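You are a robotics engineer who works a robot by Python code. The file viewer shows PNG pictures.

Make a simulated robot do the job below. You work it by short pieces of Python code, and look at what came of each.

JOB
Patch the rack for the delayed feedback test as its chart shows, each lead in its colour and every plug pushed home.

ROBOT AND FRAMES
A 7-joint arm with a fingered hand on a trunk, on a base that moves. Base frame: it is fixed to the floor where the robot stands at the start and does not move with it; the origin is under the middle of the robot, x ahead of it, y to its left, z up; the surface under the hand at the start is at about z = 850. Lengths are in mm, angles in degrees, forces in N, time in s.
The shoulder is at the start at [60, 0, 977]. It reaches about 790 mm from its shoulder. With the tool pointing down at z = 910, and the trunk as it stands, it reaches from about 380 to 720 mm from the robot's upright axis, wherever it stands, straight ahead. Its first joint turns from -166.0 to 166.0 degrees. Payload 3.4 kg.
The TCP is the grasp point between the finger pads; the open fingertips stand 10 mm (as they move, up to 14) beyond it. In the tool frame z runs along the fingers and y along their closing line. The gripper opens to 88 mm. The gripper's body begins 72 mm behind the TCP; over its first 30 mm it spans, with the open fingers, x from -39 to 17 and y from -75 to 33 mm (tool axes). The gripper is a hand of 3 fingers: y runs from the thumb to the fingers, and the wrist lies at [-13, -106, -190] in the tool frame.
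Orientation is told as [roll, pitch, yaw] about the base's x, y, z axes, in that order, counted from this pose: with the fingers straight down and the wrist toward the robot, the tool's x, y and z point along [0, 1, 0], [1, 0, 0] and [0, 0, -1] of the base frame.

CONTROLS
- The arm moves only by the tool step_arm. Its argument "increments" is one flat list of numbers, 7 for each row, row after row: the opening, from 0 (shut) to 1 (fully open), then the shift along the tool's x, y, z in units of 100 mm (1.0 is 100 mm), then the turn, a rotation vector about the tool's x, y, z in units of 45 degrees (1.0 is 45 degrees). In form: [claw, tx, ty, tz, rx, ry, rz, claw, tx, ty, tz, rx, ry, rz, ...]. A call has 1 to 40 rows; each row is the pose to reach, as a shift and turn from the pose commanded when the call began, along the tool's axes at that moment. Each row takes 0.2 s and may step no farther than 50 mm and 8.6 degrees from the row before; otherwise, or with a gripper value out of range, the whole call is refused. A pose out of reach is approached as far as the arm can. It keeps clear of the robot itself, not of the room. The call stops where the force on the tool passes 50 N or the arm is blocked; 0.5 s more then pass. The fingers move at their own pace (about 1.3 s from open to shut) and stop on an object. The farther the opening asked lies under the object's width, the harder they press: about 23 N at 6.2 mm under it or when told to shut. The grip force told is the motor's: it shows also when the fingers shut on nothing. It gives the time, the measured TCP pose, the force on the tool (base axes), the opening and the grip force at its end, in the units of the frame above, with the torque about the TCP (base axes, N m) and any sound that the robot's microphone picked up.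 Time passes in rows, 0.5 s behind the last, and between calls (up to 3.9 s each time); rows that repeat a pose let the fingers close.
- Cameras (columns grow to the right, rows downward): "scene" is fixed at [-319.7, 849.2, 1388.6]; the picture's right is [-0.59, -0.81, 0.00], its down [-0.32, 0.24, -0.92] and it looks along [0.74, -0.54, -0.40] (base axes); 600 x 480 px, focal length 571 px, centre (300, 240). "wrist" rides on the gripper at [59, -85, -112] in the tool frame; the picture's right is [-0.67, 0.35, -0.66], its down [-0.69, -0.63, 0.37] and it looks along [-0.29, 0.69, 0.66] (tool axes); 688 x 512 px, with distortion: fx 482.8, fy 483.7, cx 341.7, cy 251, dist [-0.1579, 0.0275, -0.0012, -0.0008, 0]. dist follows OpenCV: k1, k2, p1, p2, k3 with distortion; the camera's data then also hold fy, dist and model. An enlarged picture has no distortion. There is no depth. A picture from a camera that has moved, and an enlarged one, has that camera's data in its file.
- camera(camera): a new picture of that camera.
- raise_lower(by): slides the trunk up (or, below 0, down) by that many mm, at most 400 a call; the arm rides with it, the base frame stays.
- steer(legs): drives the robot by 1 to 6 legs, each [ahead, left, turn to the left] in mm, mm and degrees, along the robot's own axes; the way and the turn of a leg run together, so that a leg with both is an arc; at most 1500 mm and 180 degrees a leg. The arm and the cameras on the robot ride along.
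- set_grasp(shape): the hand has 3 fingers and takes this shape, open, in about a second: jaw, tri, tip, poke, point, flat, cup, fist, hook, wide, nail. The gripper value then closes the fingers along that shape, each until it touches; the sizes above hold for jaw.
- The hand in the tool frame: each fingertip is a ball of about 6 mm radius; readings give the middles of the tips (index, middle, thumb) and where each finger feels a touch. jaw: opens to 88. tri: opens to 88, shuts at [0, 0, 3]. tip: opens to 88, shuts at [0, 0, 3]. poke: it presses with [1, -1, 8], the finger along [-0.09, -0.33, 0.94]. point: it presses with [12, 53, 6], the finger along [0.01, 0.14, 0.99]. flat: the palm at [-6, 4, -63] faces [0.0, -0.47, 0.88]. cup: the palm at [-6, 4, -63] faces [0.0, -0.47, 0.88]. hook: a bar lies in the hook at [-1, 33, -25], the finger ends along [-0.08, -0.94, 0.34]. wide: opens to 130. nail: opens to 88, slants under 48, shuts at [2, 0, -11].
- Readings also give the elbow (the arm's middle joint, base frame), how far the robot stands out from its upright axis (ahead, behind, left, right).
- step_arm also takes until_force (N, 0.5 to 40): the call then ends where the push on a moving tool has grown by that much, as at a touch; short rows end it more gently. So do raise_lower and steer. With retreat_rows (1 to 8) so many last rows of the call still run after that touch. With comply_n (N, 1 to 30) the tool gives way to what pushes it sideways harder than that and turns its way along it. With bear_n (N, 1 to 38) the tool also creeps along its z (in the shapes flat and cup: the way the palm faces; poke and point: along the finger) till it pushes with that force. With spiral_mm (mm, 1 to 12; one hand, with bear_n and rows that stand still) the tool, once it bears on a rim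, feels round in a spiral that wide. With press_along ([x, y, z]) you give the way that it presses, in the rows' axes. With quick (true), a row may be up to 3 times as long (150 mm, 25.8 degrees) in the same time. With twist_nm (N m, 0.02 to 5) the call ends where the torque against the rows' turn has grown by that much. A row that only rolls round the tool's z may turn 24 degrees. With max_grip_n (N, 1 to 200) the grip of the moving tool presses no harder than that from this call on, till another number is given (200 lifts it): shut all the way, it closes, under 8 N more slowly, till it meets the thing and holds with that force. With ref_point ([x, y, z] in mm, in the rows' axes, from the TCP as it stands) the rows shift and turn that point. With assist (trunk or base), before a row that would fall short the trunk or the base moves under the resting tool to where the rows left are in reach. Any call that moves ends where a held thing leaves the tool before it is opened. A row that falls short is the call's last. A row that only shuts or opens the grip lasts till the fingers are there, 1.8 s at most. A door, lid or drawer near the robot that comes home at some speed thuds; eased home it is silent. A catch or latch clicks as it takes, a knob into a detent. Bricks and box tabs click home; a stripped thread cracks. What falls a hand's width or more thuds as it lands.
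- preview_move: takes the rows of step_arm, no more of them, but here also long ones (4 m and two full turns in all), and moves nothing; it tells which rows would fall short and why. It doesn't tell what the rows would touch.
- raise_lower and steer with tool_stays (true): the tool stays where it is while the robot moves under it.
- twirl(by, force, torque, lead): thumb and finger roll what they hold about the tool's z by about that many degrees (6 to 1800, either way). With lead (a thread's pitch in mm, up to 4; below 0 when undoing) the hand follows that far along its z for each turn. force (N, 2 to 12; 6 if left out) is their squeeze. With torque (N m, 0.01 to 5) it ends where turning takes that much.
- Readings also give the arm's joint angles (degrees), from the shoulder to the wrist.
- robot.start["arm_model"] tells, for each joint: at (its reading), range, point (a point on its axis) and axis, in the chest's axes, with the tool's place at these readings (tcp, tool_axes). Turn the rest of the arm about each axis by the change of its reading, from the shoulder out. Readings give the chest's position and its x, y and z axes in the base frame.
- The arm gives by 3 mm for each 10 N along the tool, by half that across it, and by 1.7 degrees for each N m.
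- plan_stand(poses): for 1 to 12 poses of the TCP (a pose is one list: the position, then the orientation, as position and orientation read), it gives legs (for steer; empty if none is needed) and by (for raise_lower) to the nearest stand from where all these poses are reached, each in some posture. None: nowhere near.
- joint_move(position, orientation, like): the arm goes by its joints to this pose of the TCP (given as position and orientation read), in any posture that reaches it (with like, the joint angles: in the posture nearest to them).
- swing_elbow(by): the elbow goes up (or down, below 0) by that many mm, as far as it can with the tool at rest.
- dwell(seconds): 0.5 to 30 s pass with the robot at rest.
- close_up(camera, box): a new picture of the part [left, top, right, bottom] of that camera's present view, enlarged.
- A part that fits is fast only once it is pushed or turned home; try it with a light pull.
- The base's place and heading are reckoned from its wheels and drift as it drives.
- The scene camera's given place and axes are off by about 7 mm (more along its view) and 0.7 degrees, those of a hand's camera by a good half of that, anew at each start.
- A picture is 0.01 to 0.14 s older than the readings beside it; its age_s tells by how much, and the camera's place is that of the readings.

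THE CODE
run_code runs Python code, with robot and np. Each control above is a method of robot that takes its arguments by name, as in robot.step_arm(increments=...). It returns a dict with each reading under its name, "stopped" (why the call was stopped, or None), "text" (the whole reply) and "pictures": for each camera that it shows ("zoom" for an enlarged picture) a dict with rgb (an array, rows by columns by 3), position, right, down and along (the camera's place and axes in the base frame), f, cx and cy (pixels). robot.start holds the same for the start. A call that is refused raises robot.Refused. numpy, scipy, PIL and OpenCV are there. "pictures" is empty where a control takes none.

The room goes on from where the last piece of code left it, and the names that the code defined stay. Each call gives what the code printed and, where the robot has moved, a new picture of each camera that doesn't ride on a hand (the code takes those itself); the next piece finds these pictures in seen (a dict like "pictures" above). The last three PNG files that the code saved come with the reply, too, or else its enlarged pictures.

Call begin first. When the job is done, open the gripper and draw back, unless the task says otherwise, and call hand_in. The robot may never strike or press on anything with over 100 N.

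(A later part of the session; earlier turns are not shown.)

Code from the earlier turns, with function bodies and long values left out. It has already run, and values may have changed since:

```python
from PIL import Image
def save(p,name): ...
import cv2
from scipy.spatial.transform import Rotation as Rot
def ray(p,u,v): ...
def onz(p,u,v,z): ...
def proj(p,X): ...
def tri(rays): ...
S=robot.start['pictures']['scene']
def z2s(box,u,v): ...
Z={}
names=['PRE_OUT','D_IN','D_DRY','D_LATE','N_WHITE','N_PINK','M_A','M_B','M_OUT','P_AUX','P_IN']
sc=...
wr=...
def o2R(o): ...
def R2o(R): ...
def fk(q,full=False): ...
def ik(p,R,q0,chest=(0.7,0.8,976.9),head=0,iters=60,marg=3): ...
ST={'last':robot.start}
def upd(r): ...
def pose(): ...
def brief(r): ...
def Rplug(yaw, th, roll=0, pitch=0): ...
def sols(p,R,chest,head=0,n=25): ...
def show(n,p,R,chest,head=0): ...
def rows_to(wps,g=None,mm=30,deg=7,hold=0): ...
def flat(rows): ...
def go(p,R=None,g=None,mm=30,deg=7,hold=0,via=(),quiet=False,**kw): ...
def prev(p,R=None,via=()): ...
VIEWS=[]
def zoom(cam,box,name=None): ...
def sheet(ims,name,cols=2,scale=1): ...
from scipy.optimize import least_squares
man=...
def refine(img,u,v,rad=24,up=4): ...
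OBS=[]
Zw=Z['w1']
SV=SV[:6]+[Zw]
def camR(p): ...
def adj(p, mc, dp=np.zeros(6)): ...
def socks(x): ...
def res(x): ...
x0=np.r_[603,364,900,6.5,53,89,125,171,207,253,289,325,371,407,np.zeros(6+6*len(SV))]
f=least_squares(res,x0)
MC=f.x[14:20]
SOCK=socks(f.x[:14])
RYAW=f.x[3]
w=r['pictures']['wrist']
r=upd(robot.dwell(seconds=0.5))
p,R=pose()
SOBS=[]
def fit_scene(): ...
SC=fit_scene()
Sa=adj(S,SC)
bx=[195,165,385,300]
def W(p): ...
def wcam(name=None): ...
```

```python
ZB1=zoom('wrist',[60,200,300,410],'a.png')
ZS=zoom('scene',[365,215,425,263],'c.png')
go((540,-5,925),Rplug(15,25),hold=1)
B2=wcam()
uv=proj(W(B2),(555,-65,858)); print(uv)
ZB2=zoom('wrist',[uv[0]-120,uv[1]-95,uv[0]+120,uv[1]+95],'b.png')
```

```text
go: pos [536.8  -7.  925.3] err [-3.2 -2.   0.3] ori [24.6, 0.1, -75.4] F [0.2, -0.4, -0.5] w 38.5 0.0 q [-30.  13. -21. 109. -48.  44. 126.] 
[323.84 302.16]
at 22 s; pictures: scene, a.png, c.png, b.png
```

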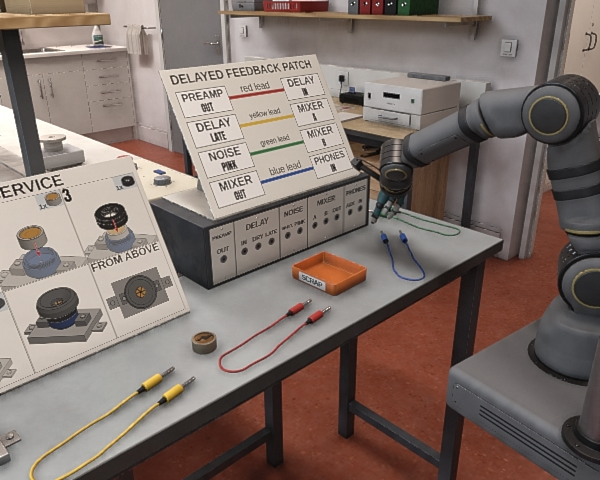

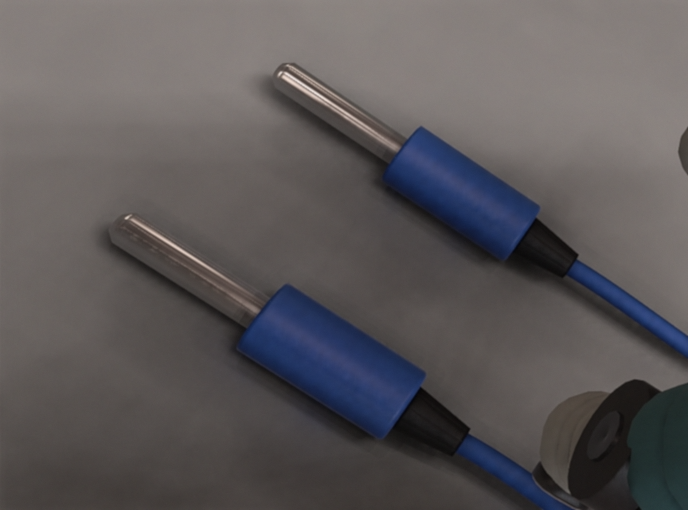

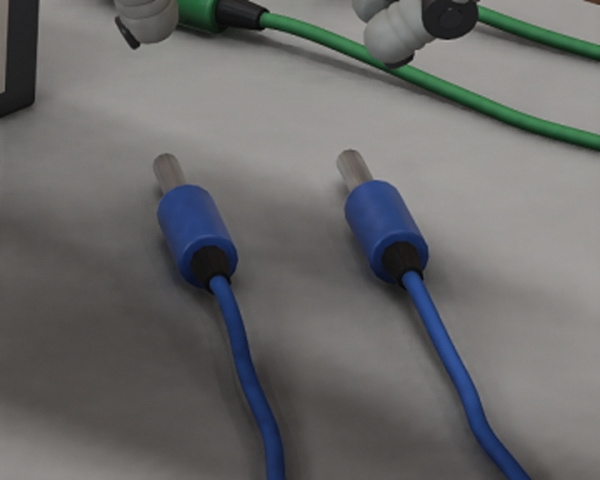

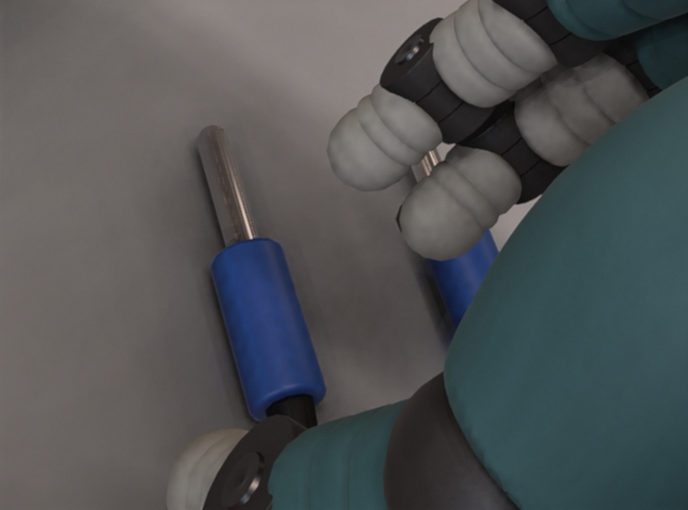

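```python
def cmask(img,col):
    h=cv2.cvtColor(np.asarray(img),cv2.COLOR_RGB2HSV).astype(int);H,Sx,V=h[...,0],h[...,1],h[...,2]
    if col=='blue': m=(H>104)&(H<125)&(Sx>85)&(V>35)
    if col=='green': m=(H>52)&(H<82)&(Sx>75)&(V>28)
    if col=='red': m=((H<5)|(H>172))&(Sx>120)&(V>45)
    if col=='yellow': m=(H>17)&(H<32)&(Sx>120)&(V>55)
    return m.astype(np.uint8)
def blob(p,col,uv,op=5):
    m=cv2.morphologyEx(cmask(p['rgb'],col),cv2.MORPH_OPEN,np.ones((op,op),np.uint8))
    cs,_=cv2.findContours(m,cv2.RETR_EXTERNAL,cv2.CHAIN_APPROX_NONE)
    cs=[c for c in cs if cv2.contourArea(c)>150]
    c=max(cs,key=lambda c:cv2.pointPolygonTest(c,(float(uv[0]),float(uv[1])),True))
    hull=cv2.convexHull(c)
    pts=c[:,0,:].astype(float)
    keep=np.array([cv2.pointPolygonTest(hull,(x,y),True)<1.5 for x,y in pts])
    pts=pts[keep]; return pts[::max(1,len(pts)//120)]
def projN(p,X):
    c=(np.asarray(X,float)-p['position'])@camR(p)
    x,y=c[:,0]/c[:,2],c[:,1]/c[:,2]
    if p.get('dist') is not None and np.any(p['dist']):
        k1,k2,p1,p2,k3=p['dist'];r2=x*x+y*y;k=1+k1*r2+k2*r2*r2
        x,y=x*k+2*p1*x*y+p2*(r2+2*x*x),y*k+p1*(r2+2*y*y)+2*p2*x*y
    return np.c_[p['cx']+p['f']*x,p['cy']+p.get('fy',p['f'])*y]
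def axis(yaw,pitch): 
    y,t=np.radians(yaw),np.radians(pitch); return np.array([np.cos(y)*np.cos(t),np.sin(y)*np.cos(t),np.sin(t)])
def rings(c,a,prof,n=36):
    u=np.cross(a,[0.01,0.02,1]);u/=np.linalg.norm(u);v=np.cross(a,u)
    t=np.linspace(0,2*np.pi,n,endpoint=False);circ=np.outer(np.cos(t),u)+np.outer(np.sin(t),v)
    return np.concatenate([c+a*s+circ*r for s,r in prof])
ANG=np.linspace(0,2*np.pi,180,endpoint=False);DIRS=np.c_[np.cos(ANG),np.sin(ANG)]
from scipy.spatial import ConvexHull
def sdist(P2,pts):
    eq=ConvexHull(P2).equations
    return (pts@eq[:,:2].T+eq[:,2]).max(1)
def barrel(L,r): return [(-L/2,r-1),(-L/2+1,r),(L/2-1,r),(L/2,r-1)]
def cam(p): return adj(p,SC) if p.get('cam')=='scene' or abs(p['position'][0]+319.7)<1 else adj(p,MC)
vs=[(cam(ZB1),blob(ZB1,'blue',(330,360))),(cam(ZB2),blob(ZB2,'blue',(265,330))),(cam(ZS),blob(ZS,'blue',(195,230)))]
def rs(x,vs):
    X=rings(x[:3],axis(x[3],x[4]),barrel(x[5],x[6]))
    return np.concatenate([sdist(projN(c,X),pts)+0.5 for c,pts in vs])
for sub in (vs[:2],vs):
    f=least_squares(rs,[556,-42,858,-34,0,32,7.5],args=(sub,),loss='soft_l1'); print(f.x,np.abs(f.fun).mean())
print(tri([ray(cam(ZB1),112,224),ray(cam(ZB2),207,127),ray(cam(ZS),165,157)]))
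print(tri([ray(cam(ZB1),462,444),ray(cam(ZS),218,283)]))
```

```text
[554.15 -39.61 860.51 -35.18   0.13  29.81   6.88] 3.1712869063568805
[554.21 -40.15 858.23 -34.22   0.18  30.36   6.75] 2.478482693582038
(array([590.99, -65.35, 859.23]), [np.float64(0.6486228428387956), np.float64(0.7714597544762324), np.float64(0.20200257972574126)])
(array([531.2 , -25.22, 858.11]), [np.float64(0.5620147951937193), np.float64(0.5620147951936811)])
at 22 s; pictures: none, as the robot has not moved
```

```python
def draw(p,X,pts=None,im=None,col=(255,255,0)):
    im=np.ascontiguousarray(p['rgb']).copy() if im is None else im
    P2=projN(p,X); h=ConvexHull(P2)
    cv2.polylines(im,[np.round(P2[h.vertices]*16).astype(np.int32)],True,col,1,cv2.LINE_AA,4)
    if pts is not None:
        for x,y in pts: cv2.circle(im,(int(x),int(y)),1,(255,0,0),-1)
    return im
x=f.x
sheet([draw(c,rings(x[:3],axis(x[3],x[4]),barrel(x[5],x[6])),pts) for c,pts in vs],'a.png',2)
def rs2(x):
    X=rings(x[:3],axis(x[3],x[4]),barrel(x[5],x[6]))
    o=[sdist(projN(adj(c,np.zeros(6),np.r_[x[7+3*i:10+3*i],0,0,0]),X),pts)+0.5 for i,(c,pts) in enumerate(vs)]
    return np.concatenate(o+[x[7:]*2])
f2=least_squares(rs2,np.r_[x,np.zeros(9)],loss='soft_l1');print(f2.x,np.abs(f2.fun).mean())
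```

```text
[554.02 -39.45 860.95 -33.71   1.68  29.75   6.7   -0.02   0.51  -0.95  -0.21  -0.71  -0.05   0.23   0.05   2.71] 0.5131603829307658
at 22 s; pictures: a.png
```

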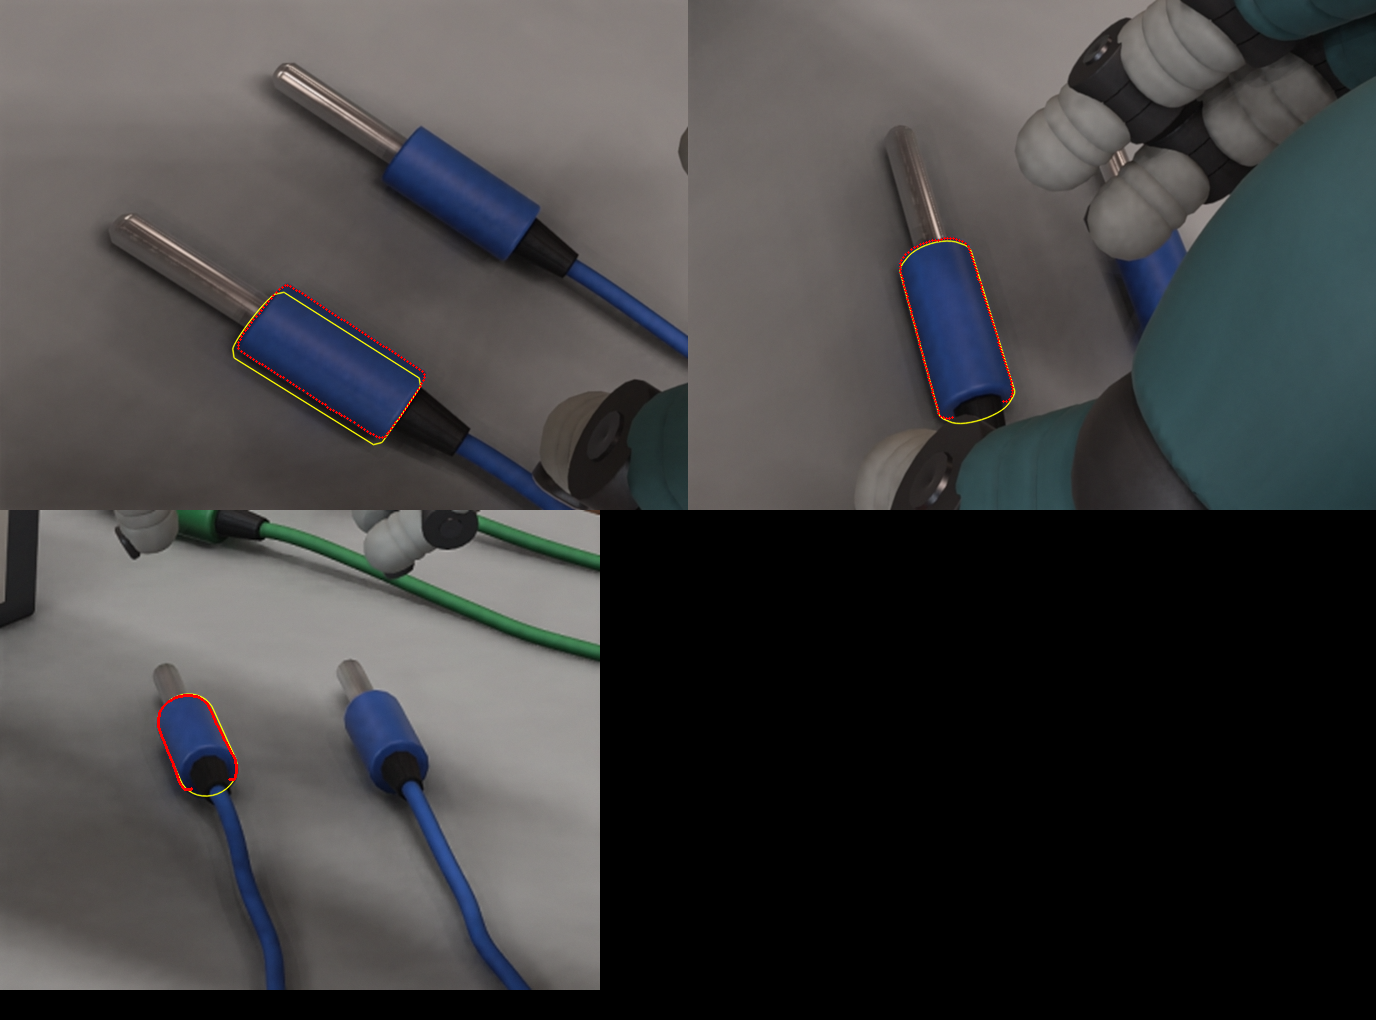

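```python
CAMP=np.array([59.3,-84.0,-112.9]); 
CAMR=Rot.from_matrix([v['R'].T@camR(v) for v in SV]).mean().as_matrix()
print(np.mean([v['R'].T@(v['position']-v['tcp']) for v in VIEWS],0))
def toolcam(p,mc=None):
    mc=MC if mc is None else mc
    q={k:v for k,v in p.items() if k!='tcp'}; q.update(position=CAMP.copy(),right=CAMR[:,0],down=CAMR[:,1],along=CAMR[:,2]); return adj(q,mc)
def drawtips(z,tips,rad=6.5,mc=None):
    c=toolcam(z,mc); im=np.ascontiguousarray(z['rgb']).copy()
    for t in tips:
        t=np.array(t); uv=proj(c,t); d=np.linalg.norm(t-c['position'])
        cv2.circle(im,tuple(np.round(uv*16).astype(int)),int(16*c['f']*rad/d),(0,255,0),1,cv2.LINE_AA,4)
    return im
go((520,0,950),Rplug(15,25))
FT=[]
for g in (40/88,14/88,70/88):
    r=go(pose()[0],None,g=g,hold=2,quiet=True)
    z=zoom('wrist',[200,190,440,470]); z['tips']=np.array(r['fingertips']); FT.append(z); print(r['gripper_width'],r['fingertips'])
sheet([drawtips(z,z['tips']) for z in FT],'a.png',2)
```

```text
[  59.87  -83.55 -112.82]
go: pos [521.3  -0.8 950.6] err [ 1.3 -0.8  0.6] ori [25.2, 0.0, -75.0] F [-0.5, 0.0, 0.4] w 38.5 0.0 q [-32.   6. -20. 112. -49.  47. 126.] 
38.5 [[5.3, 25.6, 2.1], [-8.6, 26.3, 3.0], [-0.3, -25.6, 3.0]]
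12.4 [[5.0, 11.5, 4.5], [-8.8, 13.3, 2.6], [0.1, -13.0, 2.3]]
71.5 [[4.7, 39.5, 4.4], [-9.2, 41.2, 3.7], [0.2, -42.3, 3.3]]
at 27 s; pictures: scene, a.png
```

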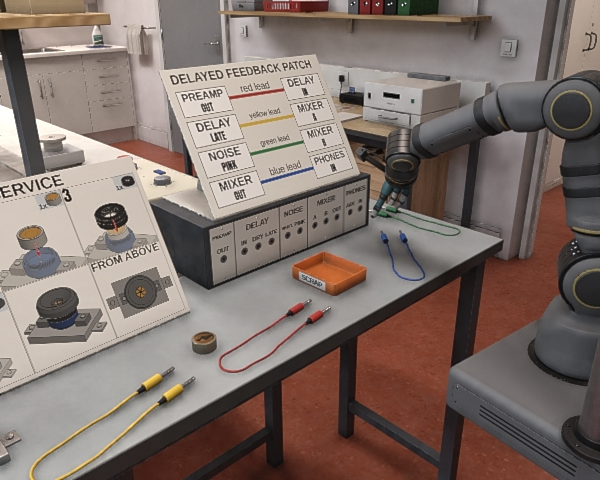

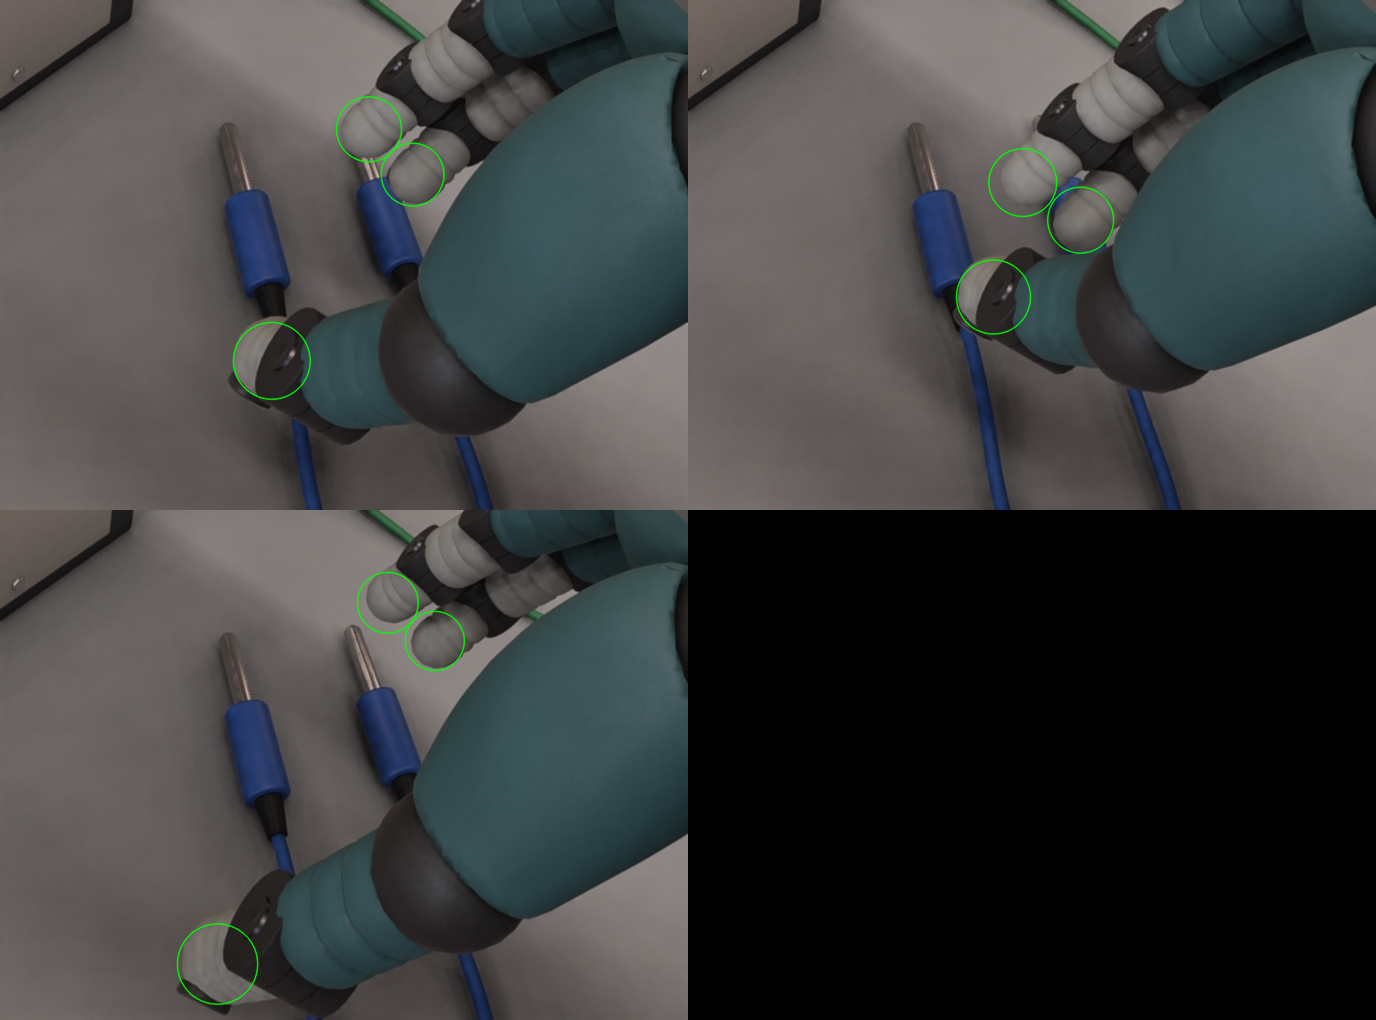

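```python
NRM=axis(RYAW,0); LAT=axis(RYAW+90,0); UP=np.array([0,0,1.])
def rk(X): 
    d=np.array(X)-SOCK['PRE_OUT']; return np.array([d@NRM,d@LAT,d[2]])
X,e=tri([ray(cam(SV[0]),201,35),ray(cam(SV[1]),385,32),ray(cam(SV[3]),483,69),ray(cam(SV[4]),394,103),ray(cam(SV[5]),254,103)]);print('chart LR',rk(X),np.round(e,1)); LR=X
X,e=tri([ray(cam(SV[0]),227,34),ray(cam(SV[4]),437,121),ray(cam(SV[5]),293,98)]);print('rack TR',rk(X),np.round(e,1))
X,e=tri([ray(cam(SV[2]),68,128),ray(cam(Zw),199,46),ray(Sa,*z2s([150,45,380,230],168,452))]);print('chart LL',rk(X),np.round(e,1)); LL=X
o,d=ray(Sa,*z2s([150,45,380,230],24,67)); T=o+d*((LL-o)@LAT)/(d@LAT); print('chart TL',rk(T))
X,e=tri([ray(cam(SV[2]),68,307),ray(cam(Zw),49,147),ray(Sa,*z2s([195,165,385,300],43,421))]);print('rack BL',rk(X),X,np.round(e,1))
for n,rr in dict(tray1=[(0,118,364),(1,314,304),(3,233,379)],tray2=[(0,279,446),(1,468,388),(2,522,441)],tray3=[(0,19,496),(1,218,404),(3,50,452)]).items():
    X,e=tri([ray(cam(SV[i]),u,v) for i,u,v in rr]);print(n,X,rk(X),np.round(e,1))
```

```text
chart LR [   7.52 -409.43   83.81] [1.6 1.1 1.6 0.2 1. ]
rack TR [  -2.76 -433.08   80.24] [1.4 0.3 1.7]
chart LL [ 9.55  7.96 82.32] [0.7 1.  1.2]
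chart TL [160.26   7.96 344.09]
rack BL [  1.53  39.17 -54.59] [593.03 398.6  851.09] [0.4 0.4 0.2]
tray1 [548.4  145.36 879.77] [ -72.82 -206.99  -25.91] [1.  1.2 1.7]
tray2 [437.19 126.17 876.34] [-185.52 -212.85  -29.34] [0.4 1.  0.7]
tray3 [535.45 237.09 881.45] [ -74.79 -114.37  -24.23] [1.8 1.5 1.5]
at 27 s; pictures: none, as the robot has not moved
```

```python
BL,BR,TIP=30.0,6.85,45.0
ZP=858.5
PIN=[(15,3.1),(43.5,3.1),(45,1.5)]
def drawplug(c,ctr,a,pts=None,im=None):
    im=draw(c,rings(ctr,a,barrel(BL,BR)),pts,im); return draw(c,rings(ctr,a,PIN),None,im,(0,255,255))
def fit_table(z,col,ctr,yaw,zp=None,free=False):
    c=cam(z); zp=ZP if zp is None else zp
    pts=blob(z,col,proj(c,ctr))
    ctr=onz(c,*pts.mean(0),zp)
    def rs(x):
        X=rings(np.r_[x[:2],x[3]],axis(x[2],x[4]),barrel(BL,BR))
        return np.r_[sdist(projN(c,X),pts)+0.5,(x[3]-zp)*(0.1 if free else 30),x[4]*(0.1 if free else 30)]
    f=least_squares(rs,[ctr[0],ctr[1],yaw,zp,0],loss='soft_l1'); x=f.x
    ctr=np.r_[x[:2],x[3]]
    print('plug',ctr,'yaw %.1f pitch %.1f res %.2f'%(x[2],x[4],np.abs(f.fun).mean()))
    return ctr,x[2],drawplug(c,ctr,axis(x[2],x[4]),pts)
def zoom_at(X,half=70,name=None):
    w=wcam(); uv=proj(cam(w),X)
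    u=np.clip(uv[0],half*1.34,688-half*1.34); v=np.clip(uv[1],half,512-half)
    return zoom('wrist',[u-half*1.34,v-half,u+half*1.34,v+half],name)
def szoom(X,half=40,name=None):
    uv=proj(adj(S,SC),X); u=np.clip(uv[0],half*1.25,600-half*1.25); v=np.clip(uv[1],half,480-half)
    return zoom('scene',[u-half*1.25,v-half,u+half*1.25,v+half],name)
c,yaw,im=fit_table(ZB1,'blue',(530,-76,858),-35)
TH=20;ROLL=-6
print(Rplug(0,TH,ROLL)@np.array([[5,11.5,4.5],[-8.8,13.3,2.6],[0.1,-13,2.3]]).T)
a=axis(yaw,0)
go(c-a*12+[0,0,35],Rplug(yaw,TH,ROLL),g=32/88,hold=1)
z=zoom_at(c,80); c,yaw,im=fit_table(z,'blue',c,yaw); fit_table(z,'blue',c,yaw,free=True)
Image.fromarray(im).save('a.png')
s=szoom(pose()[0]+[0,0,50],60,'b.png')
```

```text
plug [528.27 -77.55 858.5 ] yaw -34.7 pitch 0.0 res 0.51
[[  6.24  -7.38   0.88]
 [-11.7  -13.8   12.71]
 [ -1.3   -4.03  -3.47]]
go: pos [520.  -68.3 893.3] err [ 1.59  2.42 -0.2 ] ori [20.0, -5.9, -124.7] F [-0.2, 1.4, -0.5] w 29.9 0.0 q [-26.  38. -24.  81. -30.  80. 145.] 
plug [528.86 -74.83 858.48] yaw -35.2 pitch 0.0 res 0.81
plug [528.54 -75.95 856.88] yaw -33.2 pitch 2.8 res 0.62
at 30 s; pictures: scene, a.png, b.png
```

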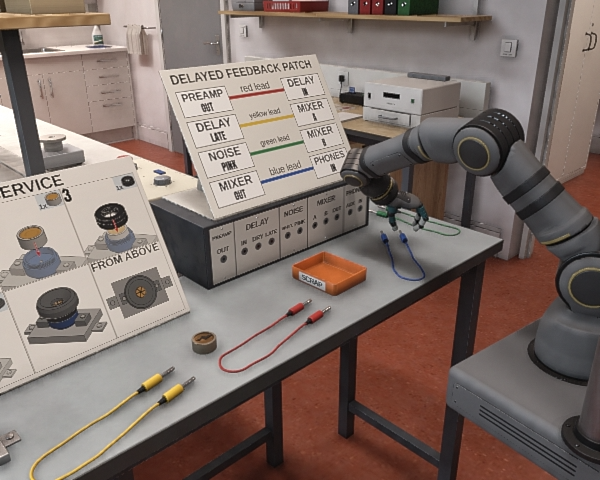

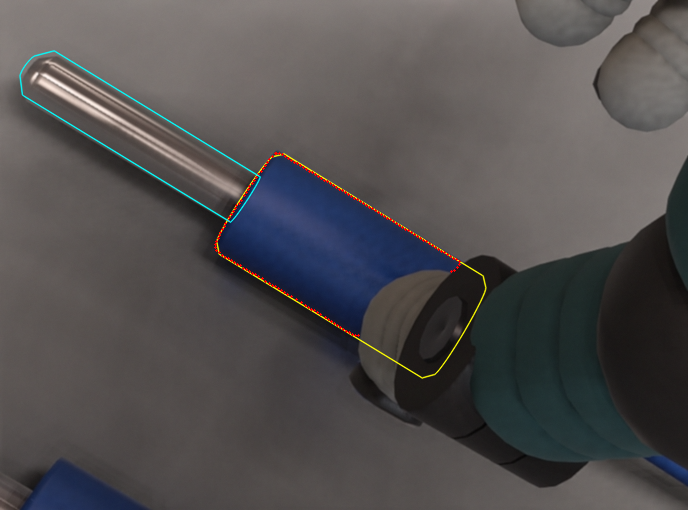

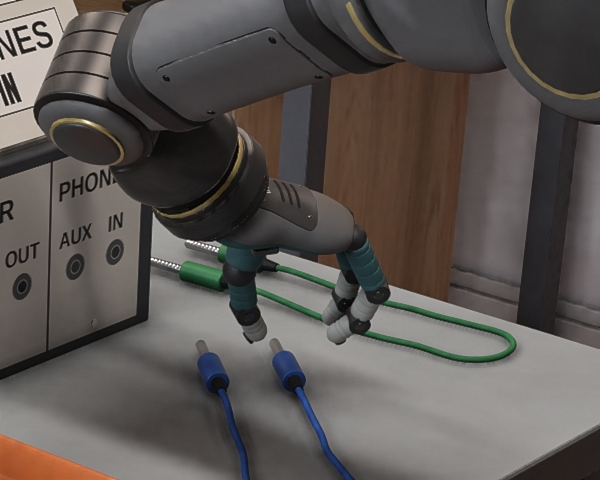

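```python
go((490,-30,1000),Rplug(-10,20))
HV=[]
for yaw,th in ((20,20),(75,10)):
    go((500,0,1020),Rplug(yaw,th),hold=1)
    p,R=pose(); HV.append(szoom(p+R@np.array([20,-60,-100]),65))
def campts(h=14,l=32,f0=2):
    c=toolcam(SV[0]); C=camR(c)
    return np.array([c['position']+C@np.array([sx*h,sy*h,d]) for sx in(-1,1) for sy in(-1,1) for d in (f0,-l)])
ims=[]
for z in HV:
    X=campts()@z['R'].T+z['tcp']; ims.append(draw(cam(z),X))
sheet(ims,'a.png',2)
```

```text
go: pos [490.3 -32.2 998. ] err [ 0.3 -2.2 -2. ] ori [20.2, -0.3, -99.8] F [-0.2, -0.4, 0.1] w 29.9 0.1 q [-33.  10. -22.  98. -40.  75. 129.] 
go: pos [ 499.5   -0.6 1021.4] err [-0.5 -0.6  1.4] ori [20.0, 0.0, -70.0] F [0.2, -0.5, -0.1] w 29.9 0.1 q [-33.  -1. -20. 105. -42.  59. 106.] 
go: pos [ 499.2    2.5 1020. ] err [-0.8  2.5  0. ] ori [10.0, -0.1, -15.0] F [-0.2, -0.4, -0.2] w 29.9 0.0 q [-34.  -5. -34. 107.  -5.  39.  19.]
at 35 s; pictures: scene, a.png
```

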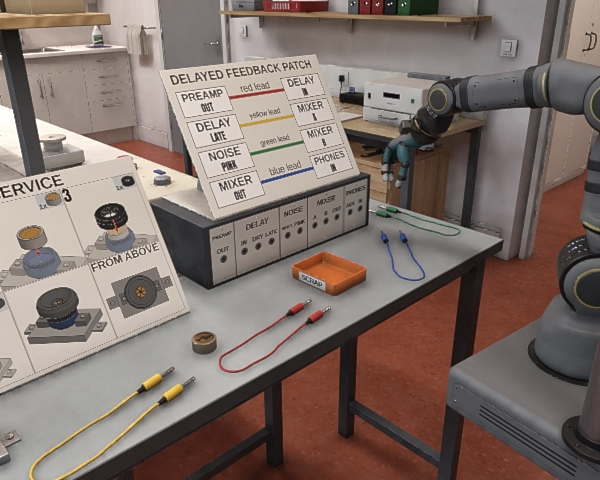

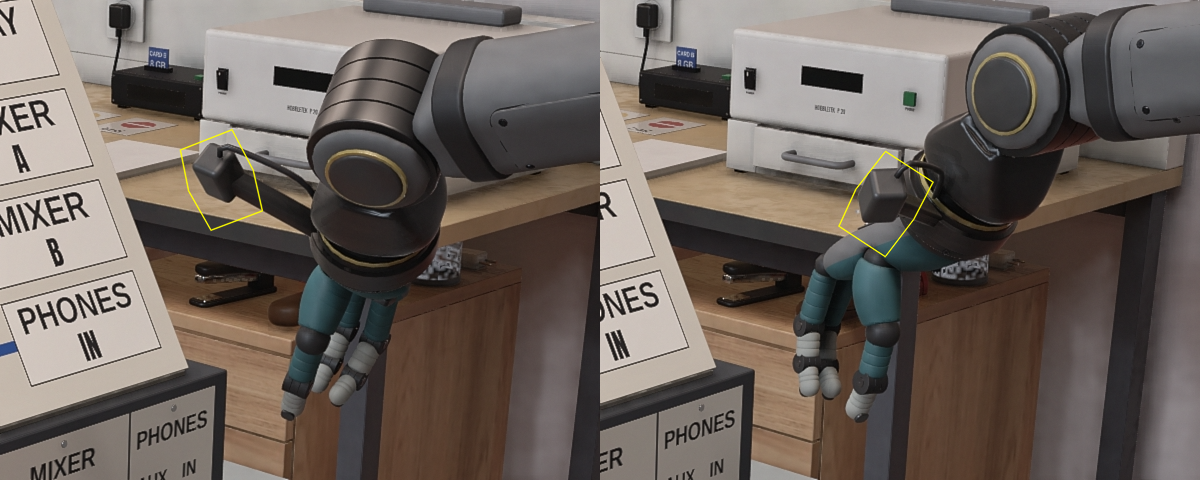

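```python
WR=np.array([-13,-106,-190.]); RA=np.array([0,0.6,0.8])
HS=[(c,0,'cam') for c in campts(11,28,1)]+[(WR,50,'wrist')]+[(WR+RA*d,39,'base') for d in (40,70,90)]+[(np.array([-10,y,-88.]),28,'palm') for y in (-45,-10,12)]+[(np.array([5,12,4.]),6.5,'idx'),(np.array([6,21,-8.]),8,'idx2'),(np.array([9,38,-35.]),9,'idx3'),(np.array([0,-18,-14.]),9,'th2'),(np.array([0,-32,-55.]),14,'th3')]
def boxd(x,lo,hi):
    d=np.maximum(np.array(lo)-x,x-np.array(hi)); return np.linalg.norm(np.maximum(d,0))+min(d.max(),0)
def clear(p,R,k=3):
    out={}
    for c,r,n in HS:
        x=rk(p+R@c)
        d1=boxd(x,(-1,-435,-60),(220,41,82))
        s,cc=np.sin(np.radians(30)),np.cos(np.radians(30)); u=x-np.array([8,0,82])
        d2=boxd(np.array([u[0]*cc-u[2]*s,u[1],u[0]*s+u[2]*cc]),(0,-411,0),(60,10,305))
        out[n]=min(out.get(n,999),min(d1,d2)-r)
    return sorted([(round(float(v),1),n) for n,v in out.items()])[:k]
for th in (15,20,25):
    for ro in (-6,0,6): print(th,ro,clear(SOCK['M_B']-NRM*17.5,Rplug(RYAW,th,ro)))
c=np.array([528.5,-76,858.5]); yaw=-34.7; a=axis(yaw,0); Rg=Rplug(yaw,TH,ROLL)
print(clear(c+[0,0,3],Rg))
go((490,-40,980),Rplug(-10,20),g=25/88)
go(c-a*2.5+[0,0,25],Rg,hold=1)
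w=wcam()
def tcp_cam(w):
    R=camR(w)@CAMR.T; return w['position']-R@CAMP,R
def est(w):
    p1,R1=tcp_cam(w); p2=fk(w['q'])[0]+w['chest']; print('tcp read',w['tcp'],'cam',p1,'fk',p2); return p1,R1
est(w)
z=zoom_at(c,80); c2,yaw2,im=fit_table(z,'blue',c,yaw); Image.fromarray(im).save('a.png')
s=szoom(pose()[0],40,'b.png')
```

```text
15 -6 [(4.1, 'idx'), (4.8, 'idx2'), (4.9, 'cam')]
15 0 [(4.1, 'idx'), (4.8, 'idx2'), (7.9, 'idx3')]
15 6 [(4.1, 'idx'), (4.8, 'idx2'), (7.9, 'idx3')]
20 -6 [(3.9, 'idx'), (5.6, 'idx2'), (11.0, 'idx3')]
20 0 [(3.9, 'idx'), (5.6, 'idx2'), (11.0, 'idx3')]
20 6 [(3.9, 'idx'), (5.6, 'idx2'), (11.0, 'idx3')]
25 -6 [(3.8, 'idx'), (6.4, 'idx2'), (13.4, 'th2')]
25 0 [(3.8, 'idx'), (6.4, 'idx2'), (13.4, 'th2')]
25 6 [(3.8, 'idx'), (6.4, 'idx2'), (13.4, 'th2')]
[(18.1, 'cam'), (50.3, 'wrist'), (64.8, 'base')]
go: pos [490.2 -40.8 979.9] err [ 0.2 -0.8 -0.1] ori [19.8, 0.1, -99.9] F [0.2, -0.1, -0.1] w 23.4 0.1 q [-28.  10. -19. 100. -40.  72. 130.] 
go: pos [527.3 -74.6 883.9] err [ 0.86 -0.02  0.4 ] ori [19.9, -5.9, -124.8] F [0.7, 0.4, -0.6] w 23.4 0.0 q [-25.  41. -25.  79. -29.  80. 144.] 
tcp read [527.3 -74.6 883.9] cam [528.09 -75.89 883.06] fk [527.9  -75.64 883.21]
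plug [530.65 -75.73 858.42] yaw -35.5 pitch 0.0 res 0.94
at 40 s; pictures: scene, a.png, b.png
```

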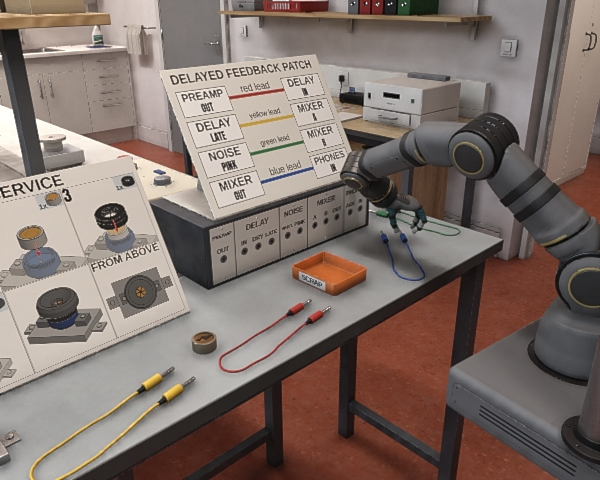

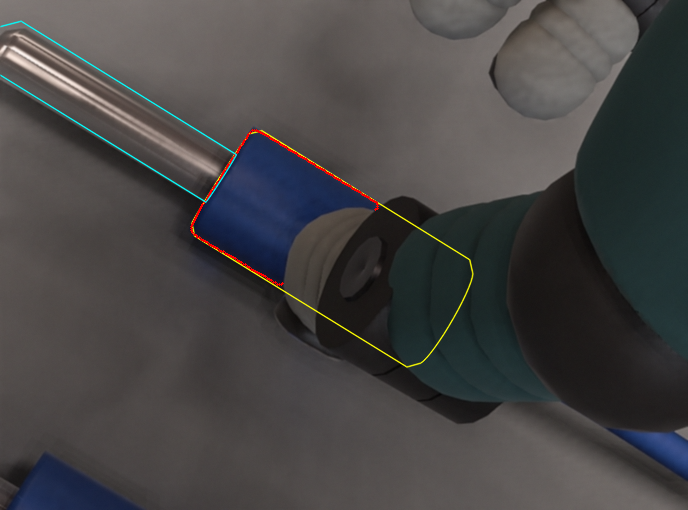

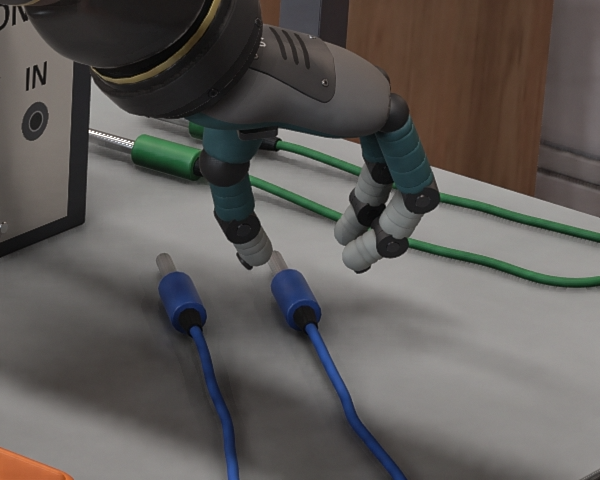

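```python
D=np.array([fk(v['q'])[0]+v['chest']-tcp_cam(v)[0] for v in VIEWS if 'q' in v]); print(D.mean(0),D.std(0))
D=np.array([v['tcp']-tcp_cam(v)[0] for v in VIEWS if 'q' in v]); print(D.mean(0),D.std(0))
def rel(d,g=None,mm=30,hold=0,R=None,**kw):
    p,R_=pose(); return go(p+np.array(d,float),R,g=g,mm=mm,hold=hold,**kw)
d=(c2+c)/2-a*2.5-np.array([528.0,-75.8,883.1]); d[2]=-15; print(d)
rel(d)
r=rel([0,0,-12],mm=1.0,until_force=2.5); print(r['text'])
w=wcam('a.png'); est(w)
s=szoom(pose()[0],40,'b.png')
```

```text
[ 0.75 -0.43  0.04] [0.77 0.89 0.26]
[-0.76  0.82  0.31] [0.4  0.99 0.62]
[ -0.48   1.36 -15.  ]
go: pos [525.6 -72.9 868.6] err [-1.22  0.34 -0.3 ] ori [19.7, -5.8, -124.7] F [0.2, -0.8, 0.6] w 23.4 0.2 q [-25.  42. -24.  80. -29.  78. 145.] 
go: pos [526.  -72.9 863.3] err [0.4 0.  6.7] ori [19.8, -5.7, -124.8] F [0.5, 0.5, 0.6] w 24.0 0.0 q [-25.  43. -24.  80. -28.  78. 146.] stopped in row 9: the force on the tool changed by as much as was asked; the commanded pose now lies on the row's line, as far along as the tool got
time: 42.5
position: [526.0, -72.9, 863.3]
orientation: [19.8, -5.7, -124.8]
force: [0.5, 0.5, 0.6]
torque: [0.04, 0.04, 0.0]
gripper_width: 24.0
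finger_force: 0.0
shape: jaw
fingertips: [[5.3, 18.3, 3.8], [-9.0, 19.1, 2.6], [0.7, -18.2, 3.3]]
touch: [-, -, [-3.8, -20.8, 9.6]]
joint angles: [-25.2, 42.6, -24.3, 80.1, -28.4, 77.6, 145.7]
elbow: [245.2, 72.2, 1146.6]
joints allow a turn about the tool's z of: [70.0, -120.0]
trunk travel left (down, up): [-450.0, 140.0]
robot x, y, heading: [-0.1, -3.5, -0.0]
stands out: [622.0, 245.0, 250.0, 236.0]
chest position: [1.1, 0.6, 976.4]
chest axes: [[1.0, 0.0, 0.0001], [0.0, 1.0, -0.0007], [-0.0001, 0.0007, 1.0]]
stopped in row 9: the force on the tool changed by as much as was asked; the commanded pose now lies on the row's line, as far along as the tool got
tcp read [526.  -72.9 863.3] cam [527.58 -73.23 861.9 ] fk [528.62 -73.21 863.05]
at 42 s; pictures: scene, a.png, b.png
```

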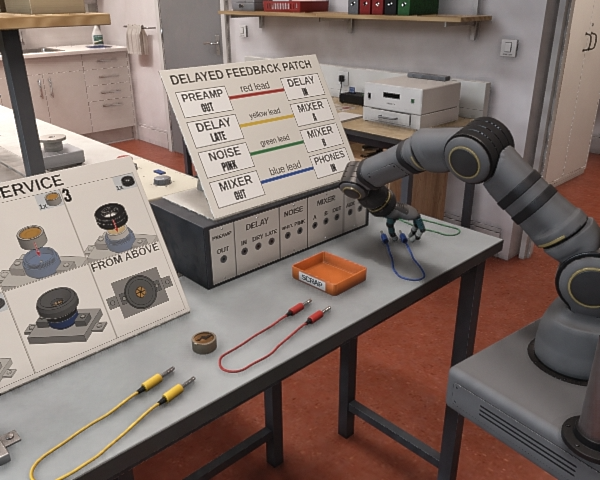

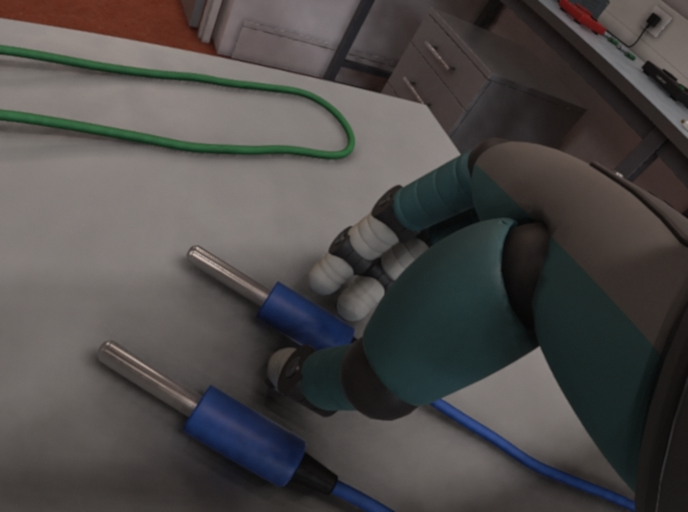

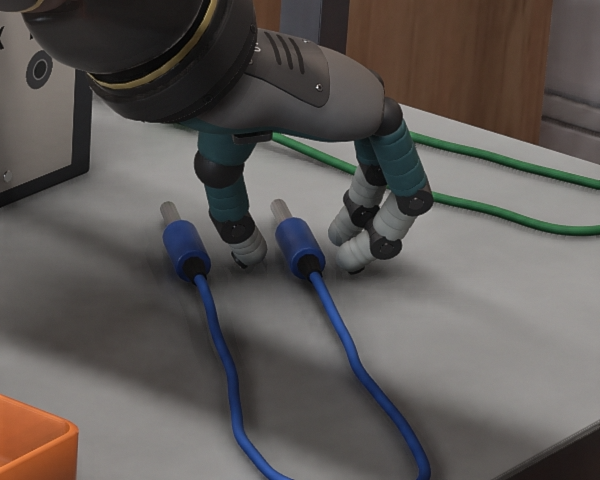

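```python
ROLL=-2.5
Rg=Rplug(-34.5,TH,ROLL)
rel([0,0,4],R=Rg,g=19/88,hold=1)
r=rel([0,0,-9],mm=0.7,until_force=2.5); print(r['fingertips'],r.get('touch'))
w=wcam(); p,R=est(w)
print('tip heights',[(p+R@np.array(t))[2].round(1) for t in r['fingertips']], [(p+R@np.array(t))[2].round(1) for t in r.get('touch',[]) if t is not None and len(t)==3])
z=zoom('wrist',[160,210,400,410],'a.png')
s=szoom(pose()[0],40,'b.png')
```

```text
go: pos [525.5 -72.9 865.1] err [-0.5  0.  -2.2] ori [19.9, -2.6, -124.3] F [0.2, 0.2, 0.6] w 18.1 0.0 q [-25.  40. -24.  82. -28.  75. 145.] 
go: pos [526.1 -72.7 861.6] err [0.6 0.2 5.5] ori [19.9, -2.6, -124.3] F [0.7, 0.4, 1.2] w 19.3 0.1 q [-25.  40. -24.  83. -28.  74. 146.] stopped in row 10: the force on the tool changed by as much as was asked; the commanded pose now lies on the row's line, as far along as the tool got
[[5.4, 16.2, 2.9], [-8.6, 15.5, 4.1], [0.4, -17.0, 3.4]] [None, [-11.7, 12.7, 10.1], None]
tcp read [526.1 -72.7 861.6] cam [527.27 -71.6  862.75] fk [527.72 -73.37 863.07]
tip heights [np.float64(862.6), np.float64(856.7), np.float64(858.9)] [np.float64(849.9)]
at 46 s; pictures: scene, a.png, b.png
```

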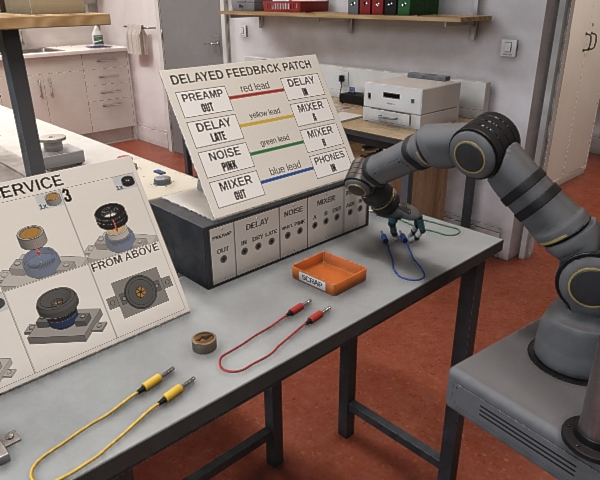

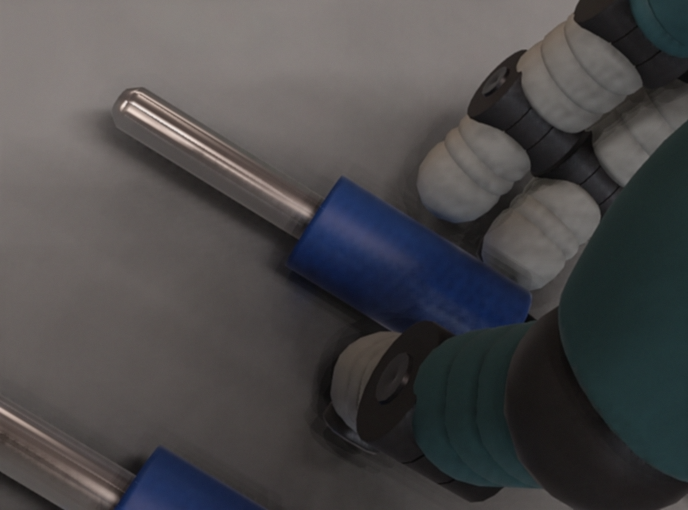

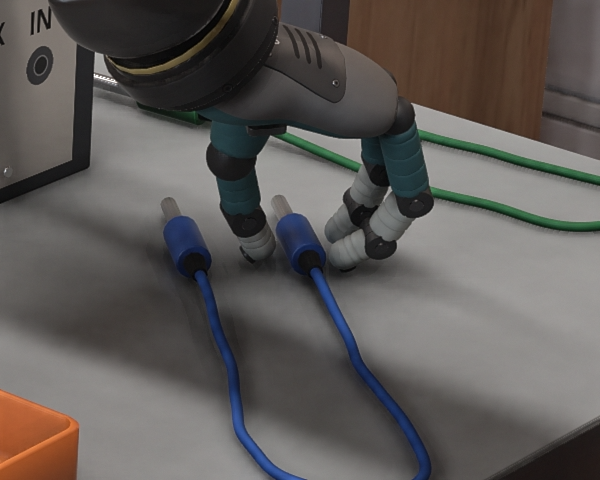

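```python
def grip(g,n=2,**kw):
    ST['g']=g; r=upd(robot.step_arm(increments=[float(g),0,0,0,0,0,0]*n,**kw))
    print('grip w',r['gripper_width'],'f',r['finger_force'],'tips',r['fingertips'],'touch',r.get('touch'),'F',r.get('mean force'),r['stopped'] or ''); return r
grip(0)
z1=zoom('wrist',[160,210,400,410]); s1=szoom(pose()[0],40)
r=rel([0,0,25],mm=6,hold=1); print(r['fingertips'],r.get('touch'))
z2=zoom('wrist',[160,210,400,410]); s2=szoom(pose()[0],40)
sheet([z1['rgb'],s1['rgb'],z2['rgb'],s2['rgb']],'a.png')
```

```text
grip w 7.7 f 6.3 tips [[4.0, 9.4, 2.8], [-8.9, 10.2, 3.4], [0.9, -8.8, 2.1]] touch [[3.3, 6.4, 4.2], [-9.6, 6.8, 3.4], [0.5, -6.1, 3.7]] F [-0.02, -0.36, 3.8] 
go: pos [526.5 -73.5 876.5] err [  1.7  -0.6 -13. ] ori [19.9, -2.6, -124.3] F [0.3, -0.3, -0.1] w 0.0 14.6 q [-25.  39. -24.  82. -28.  76. 144.] stopped in row 5: the held thing left the tool; the commanded pose is now the measured one
[[4.9, 5.9, 4.4], [-8.7, 4.6, 3.2], [-0.4, -5.4, 3.1]] None
at 49 s; pictures: scene, a.png
```

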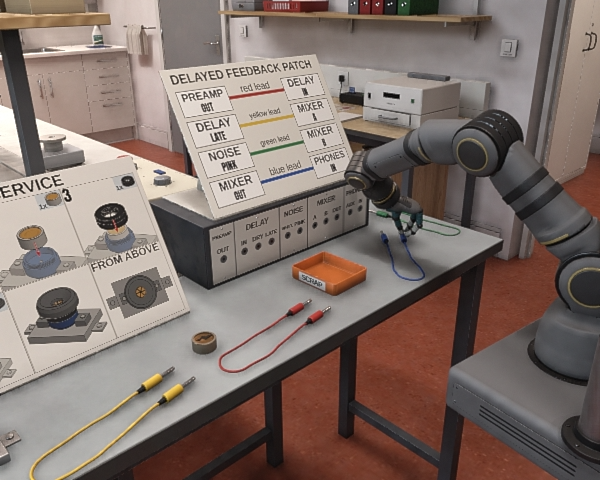

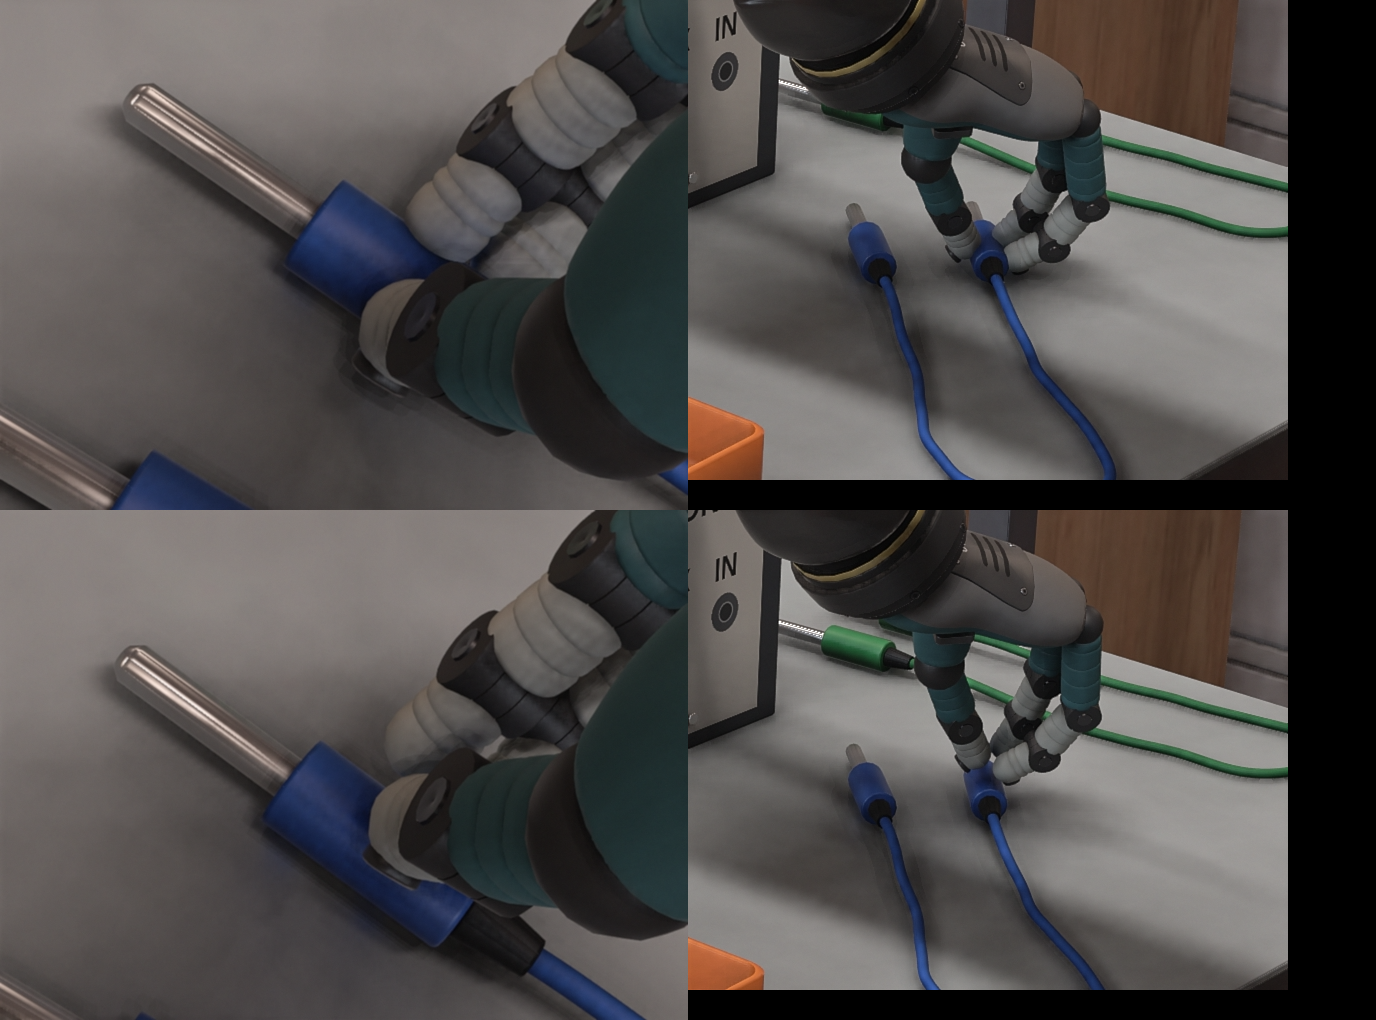

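```python
rel([-10,0,50],g=30/88,R=Rplug(-34.5,10,0))
ims=[];ims2=[]
for sh in ('nail','tri','tip'):
    r=upd(robot.set_grasp(shape=sh)); print(sh,r['gripper_width'],r['fingertips'])
    for g in (24,10):
        grip(g/88)
        ims.append(szoom(pose()[0]+[0,0,20],35)['rgb']); ims2.append(zoom('wrist',[220,220,440,400])['rgb'])
sheet(ims,'a.png',2,0.9); sheet(ims2,'b.png',2,0.8)
```

```text
go: pos [516.4 -72.9 926.7] err [-0.1  0.6  0.2] ori [9.9, 0.1, -124.5] F [-0.5, 0.2, 0.9] w 29.4 0.1 q [-20.  36. -23.  73. -22.  88. 131.] 
nail 77.0 [[0.1, 47.6, 2.1], [-8.0, -3.6, -36.9], [-0.1, -48.9, 2.4]]
grip w 23.8 f 0.1 tips [[1.1, 18.2, -9.5], [-7.4, -2.7, -40.2], [1.7, -18.7, -10.7]] touch None F [0.16, -0.19, 0.04] 
grip w 10.1 f 0.1 tips [[2.2, 11.1, -11.1], [-6.9, -2.8, -40.3], [2.7, -11.3, -12.0]] touch None F [-0.11, 0.17, -0.08] 
tri 80.0 [[5.9, 48.3, 2.6], [-8.3, 44.1, 3.6], [1.5, -49.3, 1.9]]
grip w 22.5 f 0.1 tips [[6.8, 16.2, 3.2], [-6.8, 16.4, 4.1], [-0.3, -16.7, 1.9]] touch None F [0.18, 0.04, 0.1] 
grip w 11.0 f 0.0 tips [[6.8, 10.1, 3.4], [-6.9, 10.0, 3.1], [0.0, -9.2, 0.8]] touch None F [-0.18, -0.02, -0.09] 
tip 83.4 [[1.6, 47.0, 2.4], [-7.6, -4.5, -37.3], [0.7, -49.6, 1.5]]
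grip w 24.5 f 0.1 tips [[0.2, 17.2, 2.7], [-6.3, -3.4, -40.0], [-0.2, -18.5, 2.0]] touch None F [-0.14, -0.09, 0.03] 
grip w 8.0 f 0.0 tips [[0.4, 10.3, 2.9], [-6.3, -3.4, -40.0], [0.1, -10.0, 2.4]] touch None F [0.03, -0.14, -0.25]
at 63 s; pictures: scene, a.png, b.png
```

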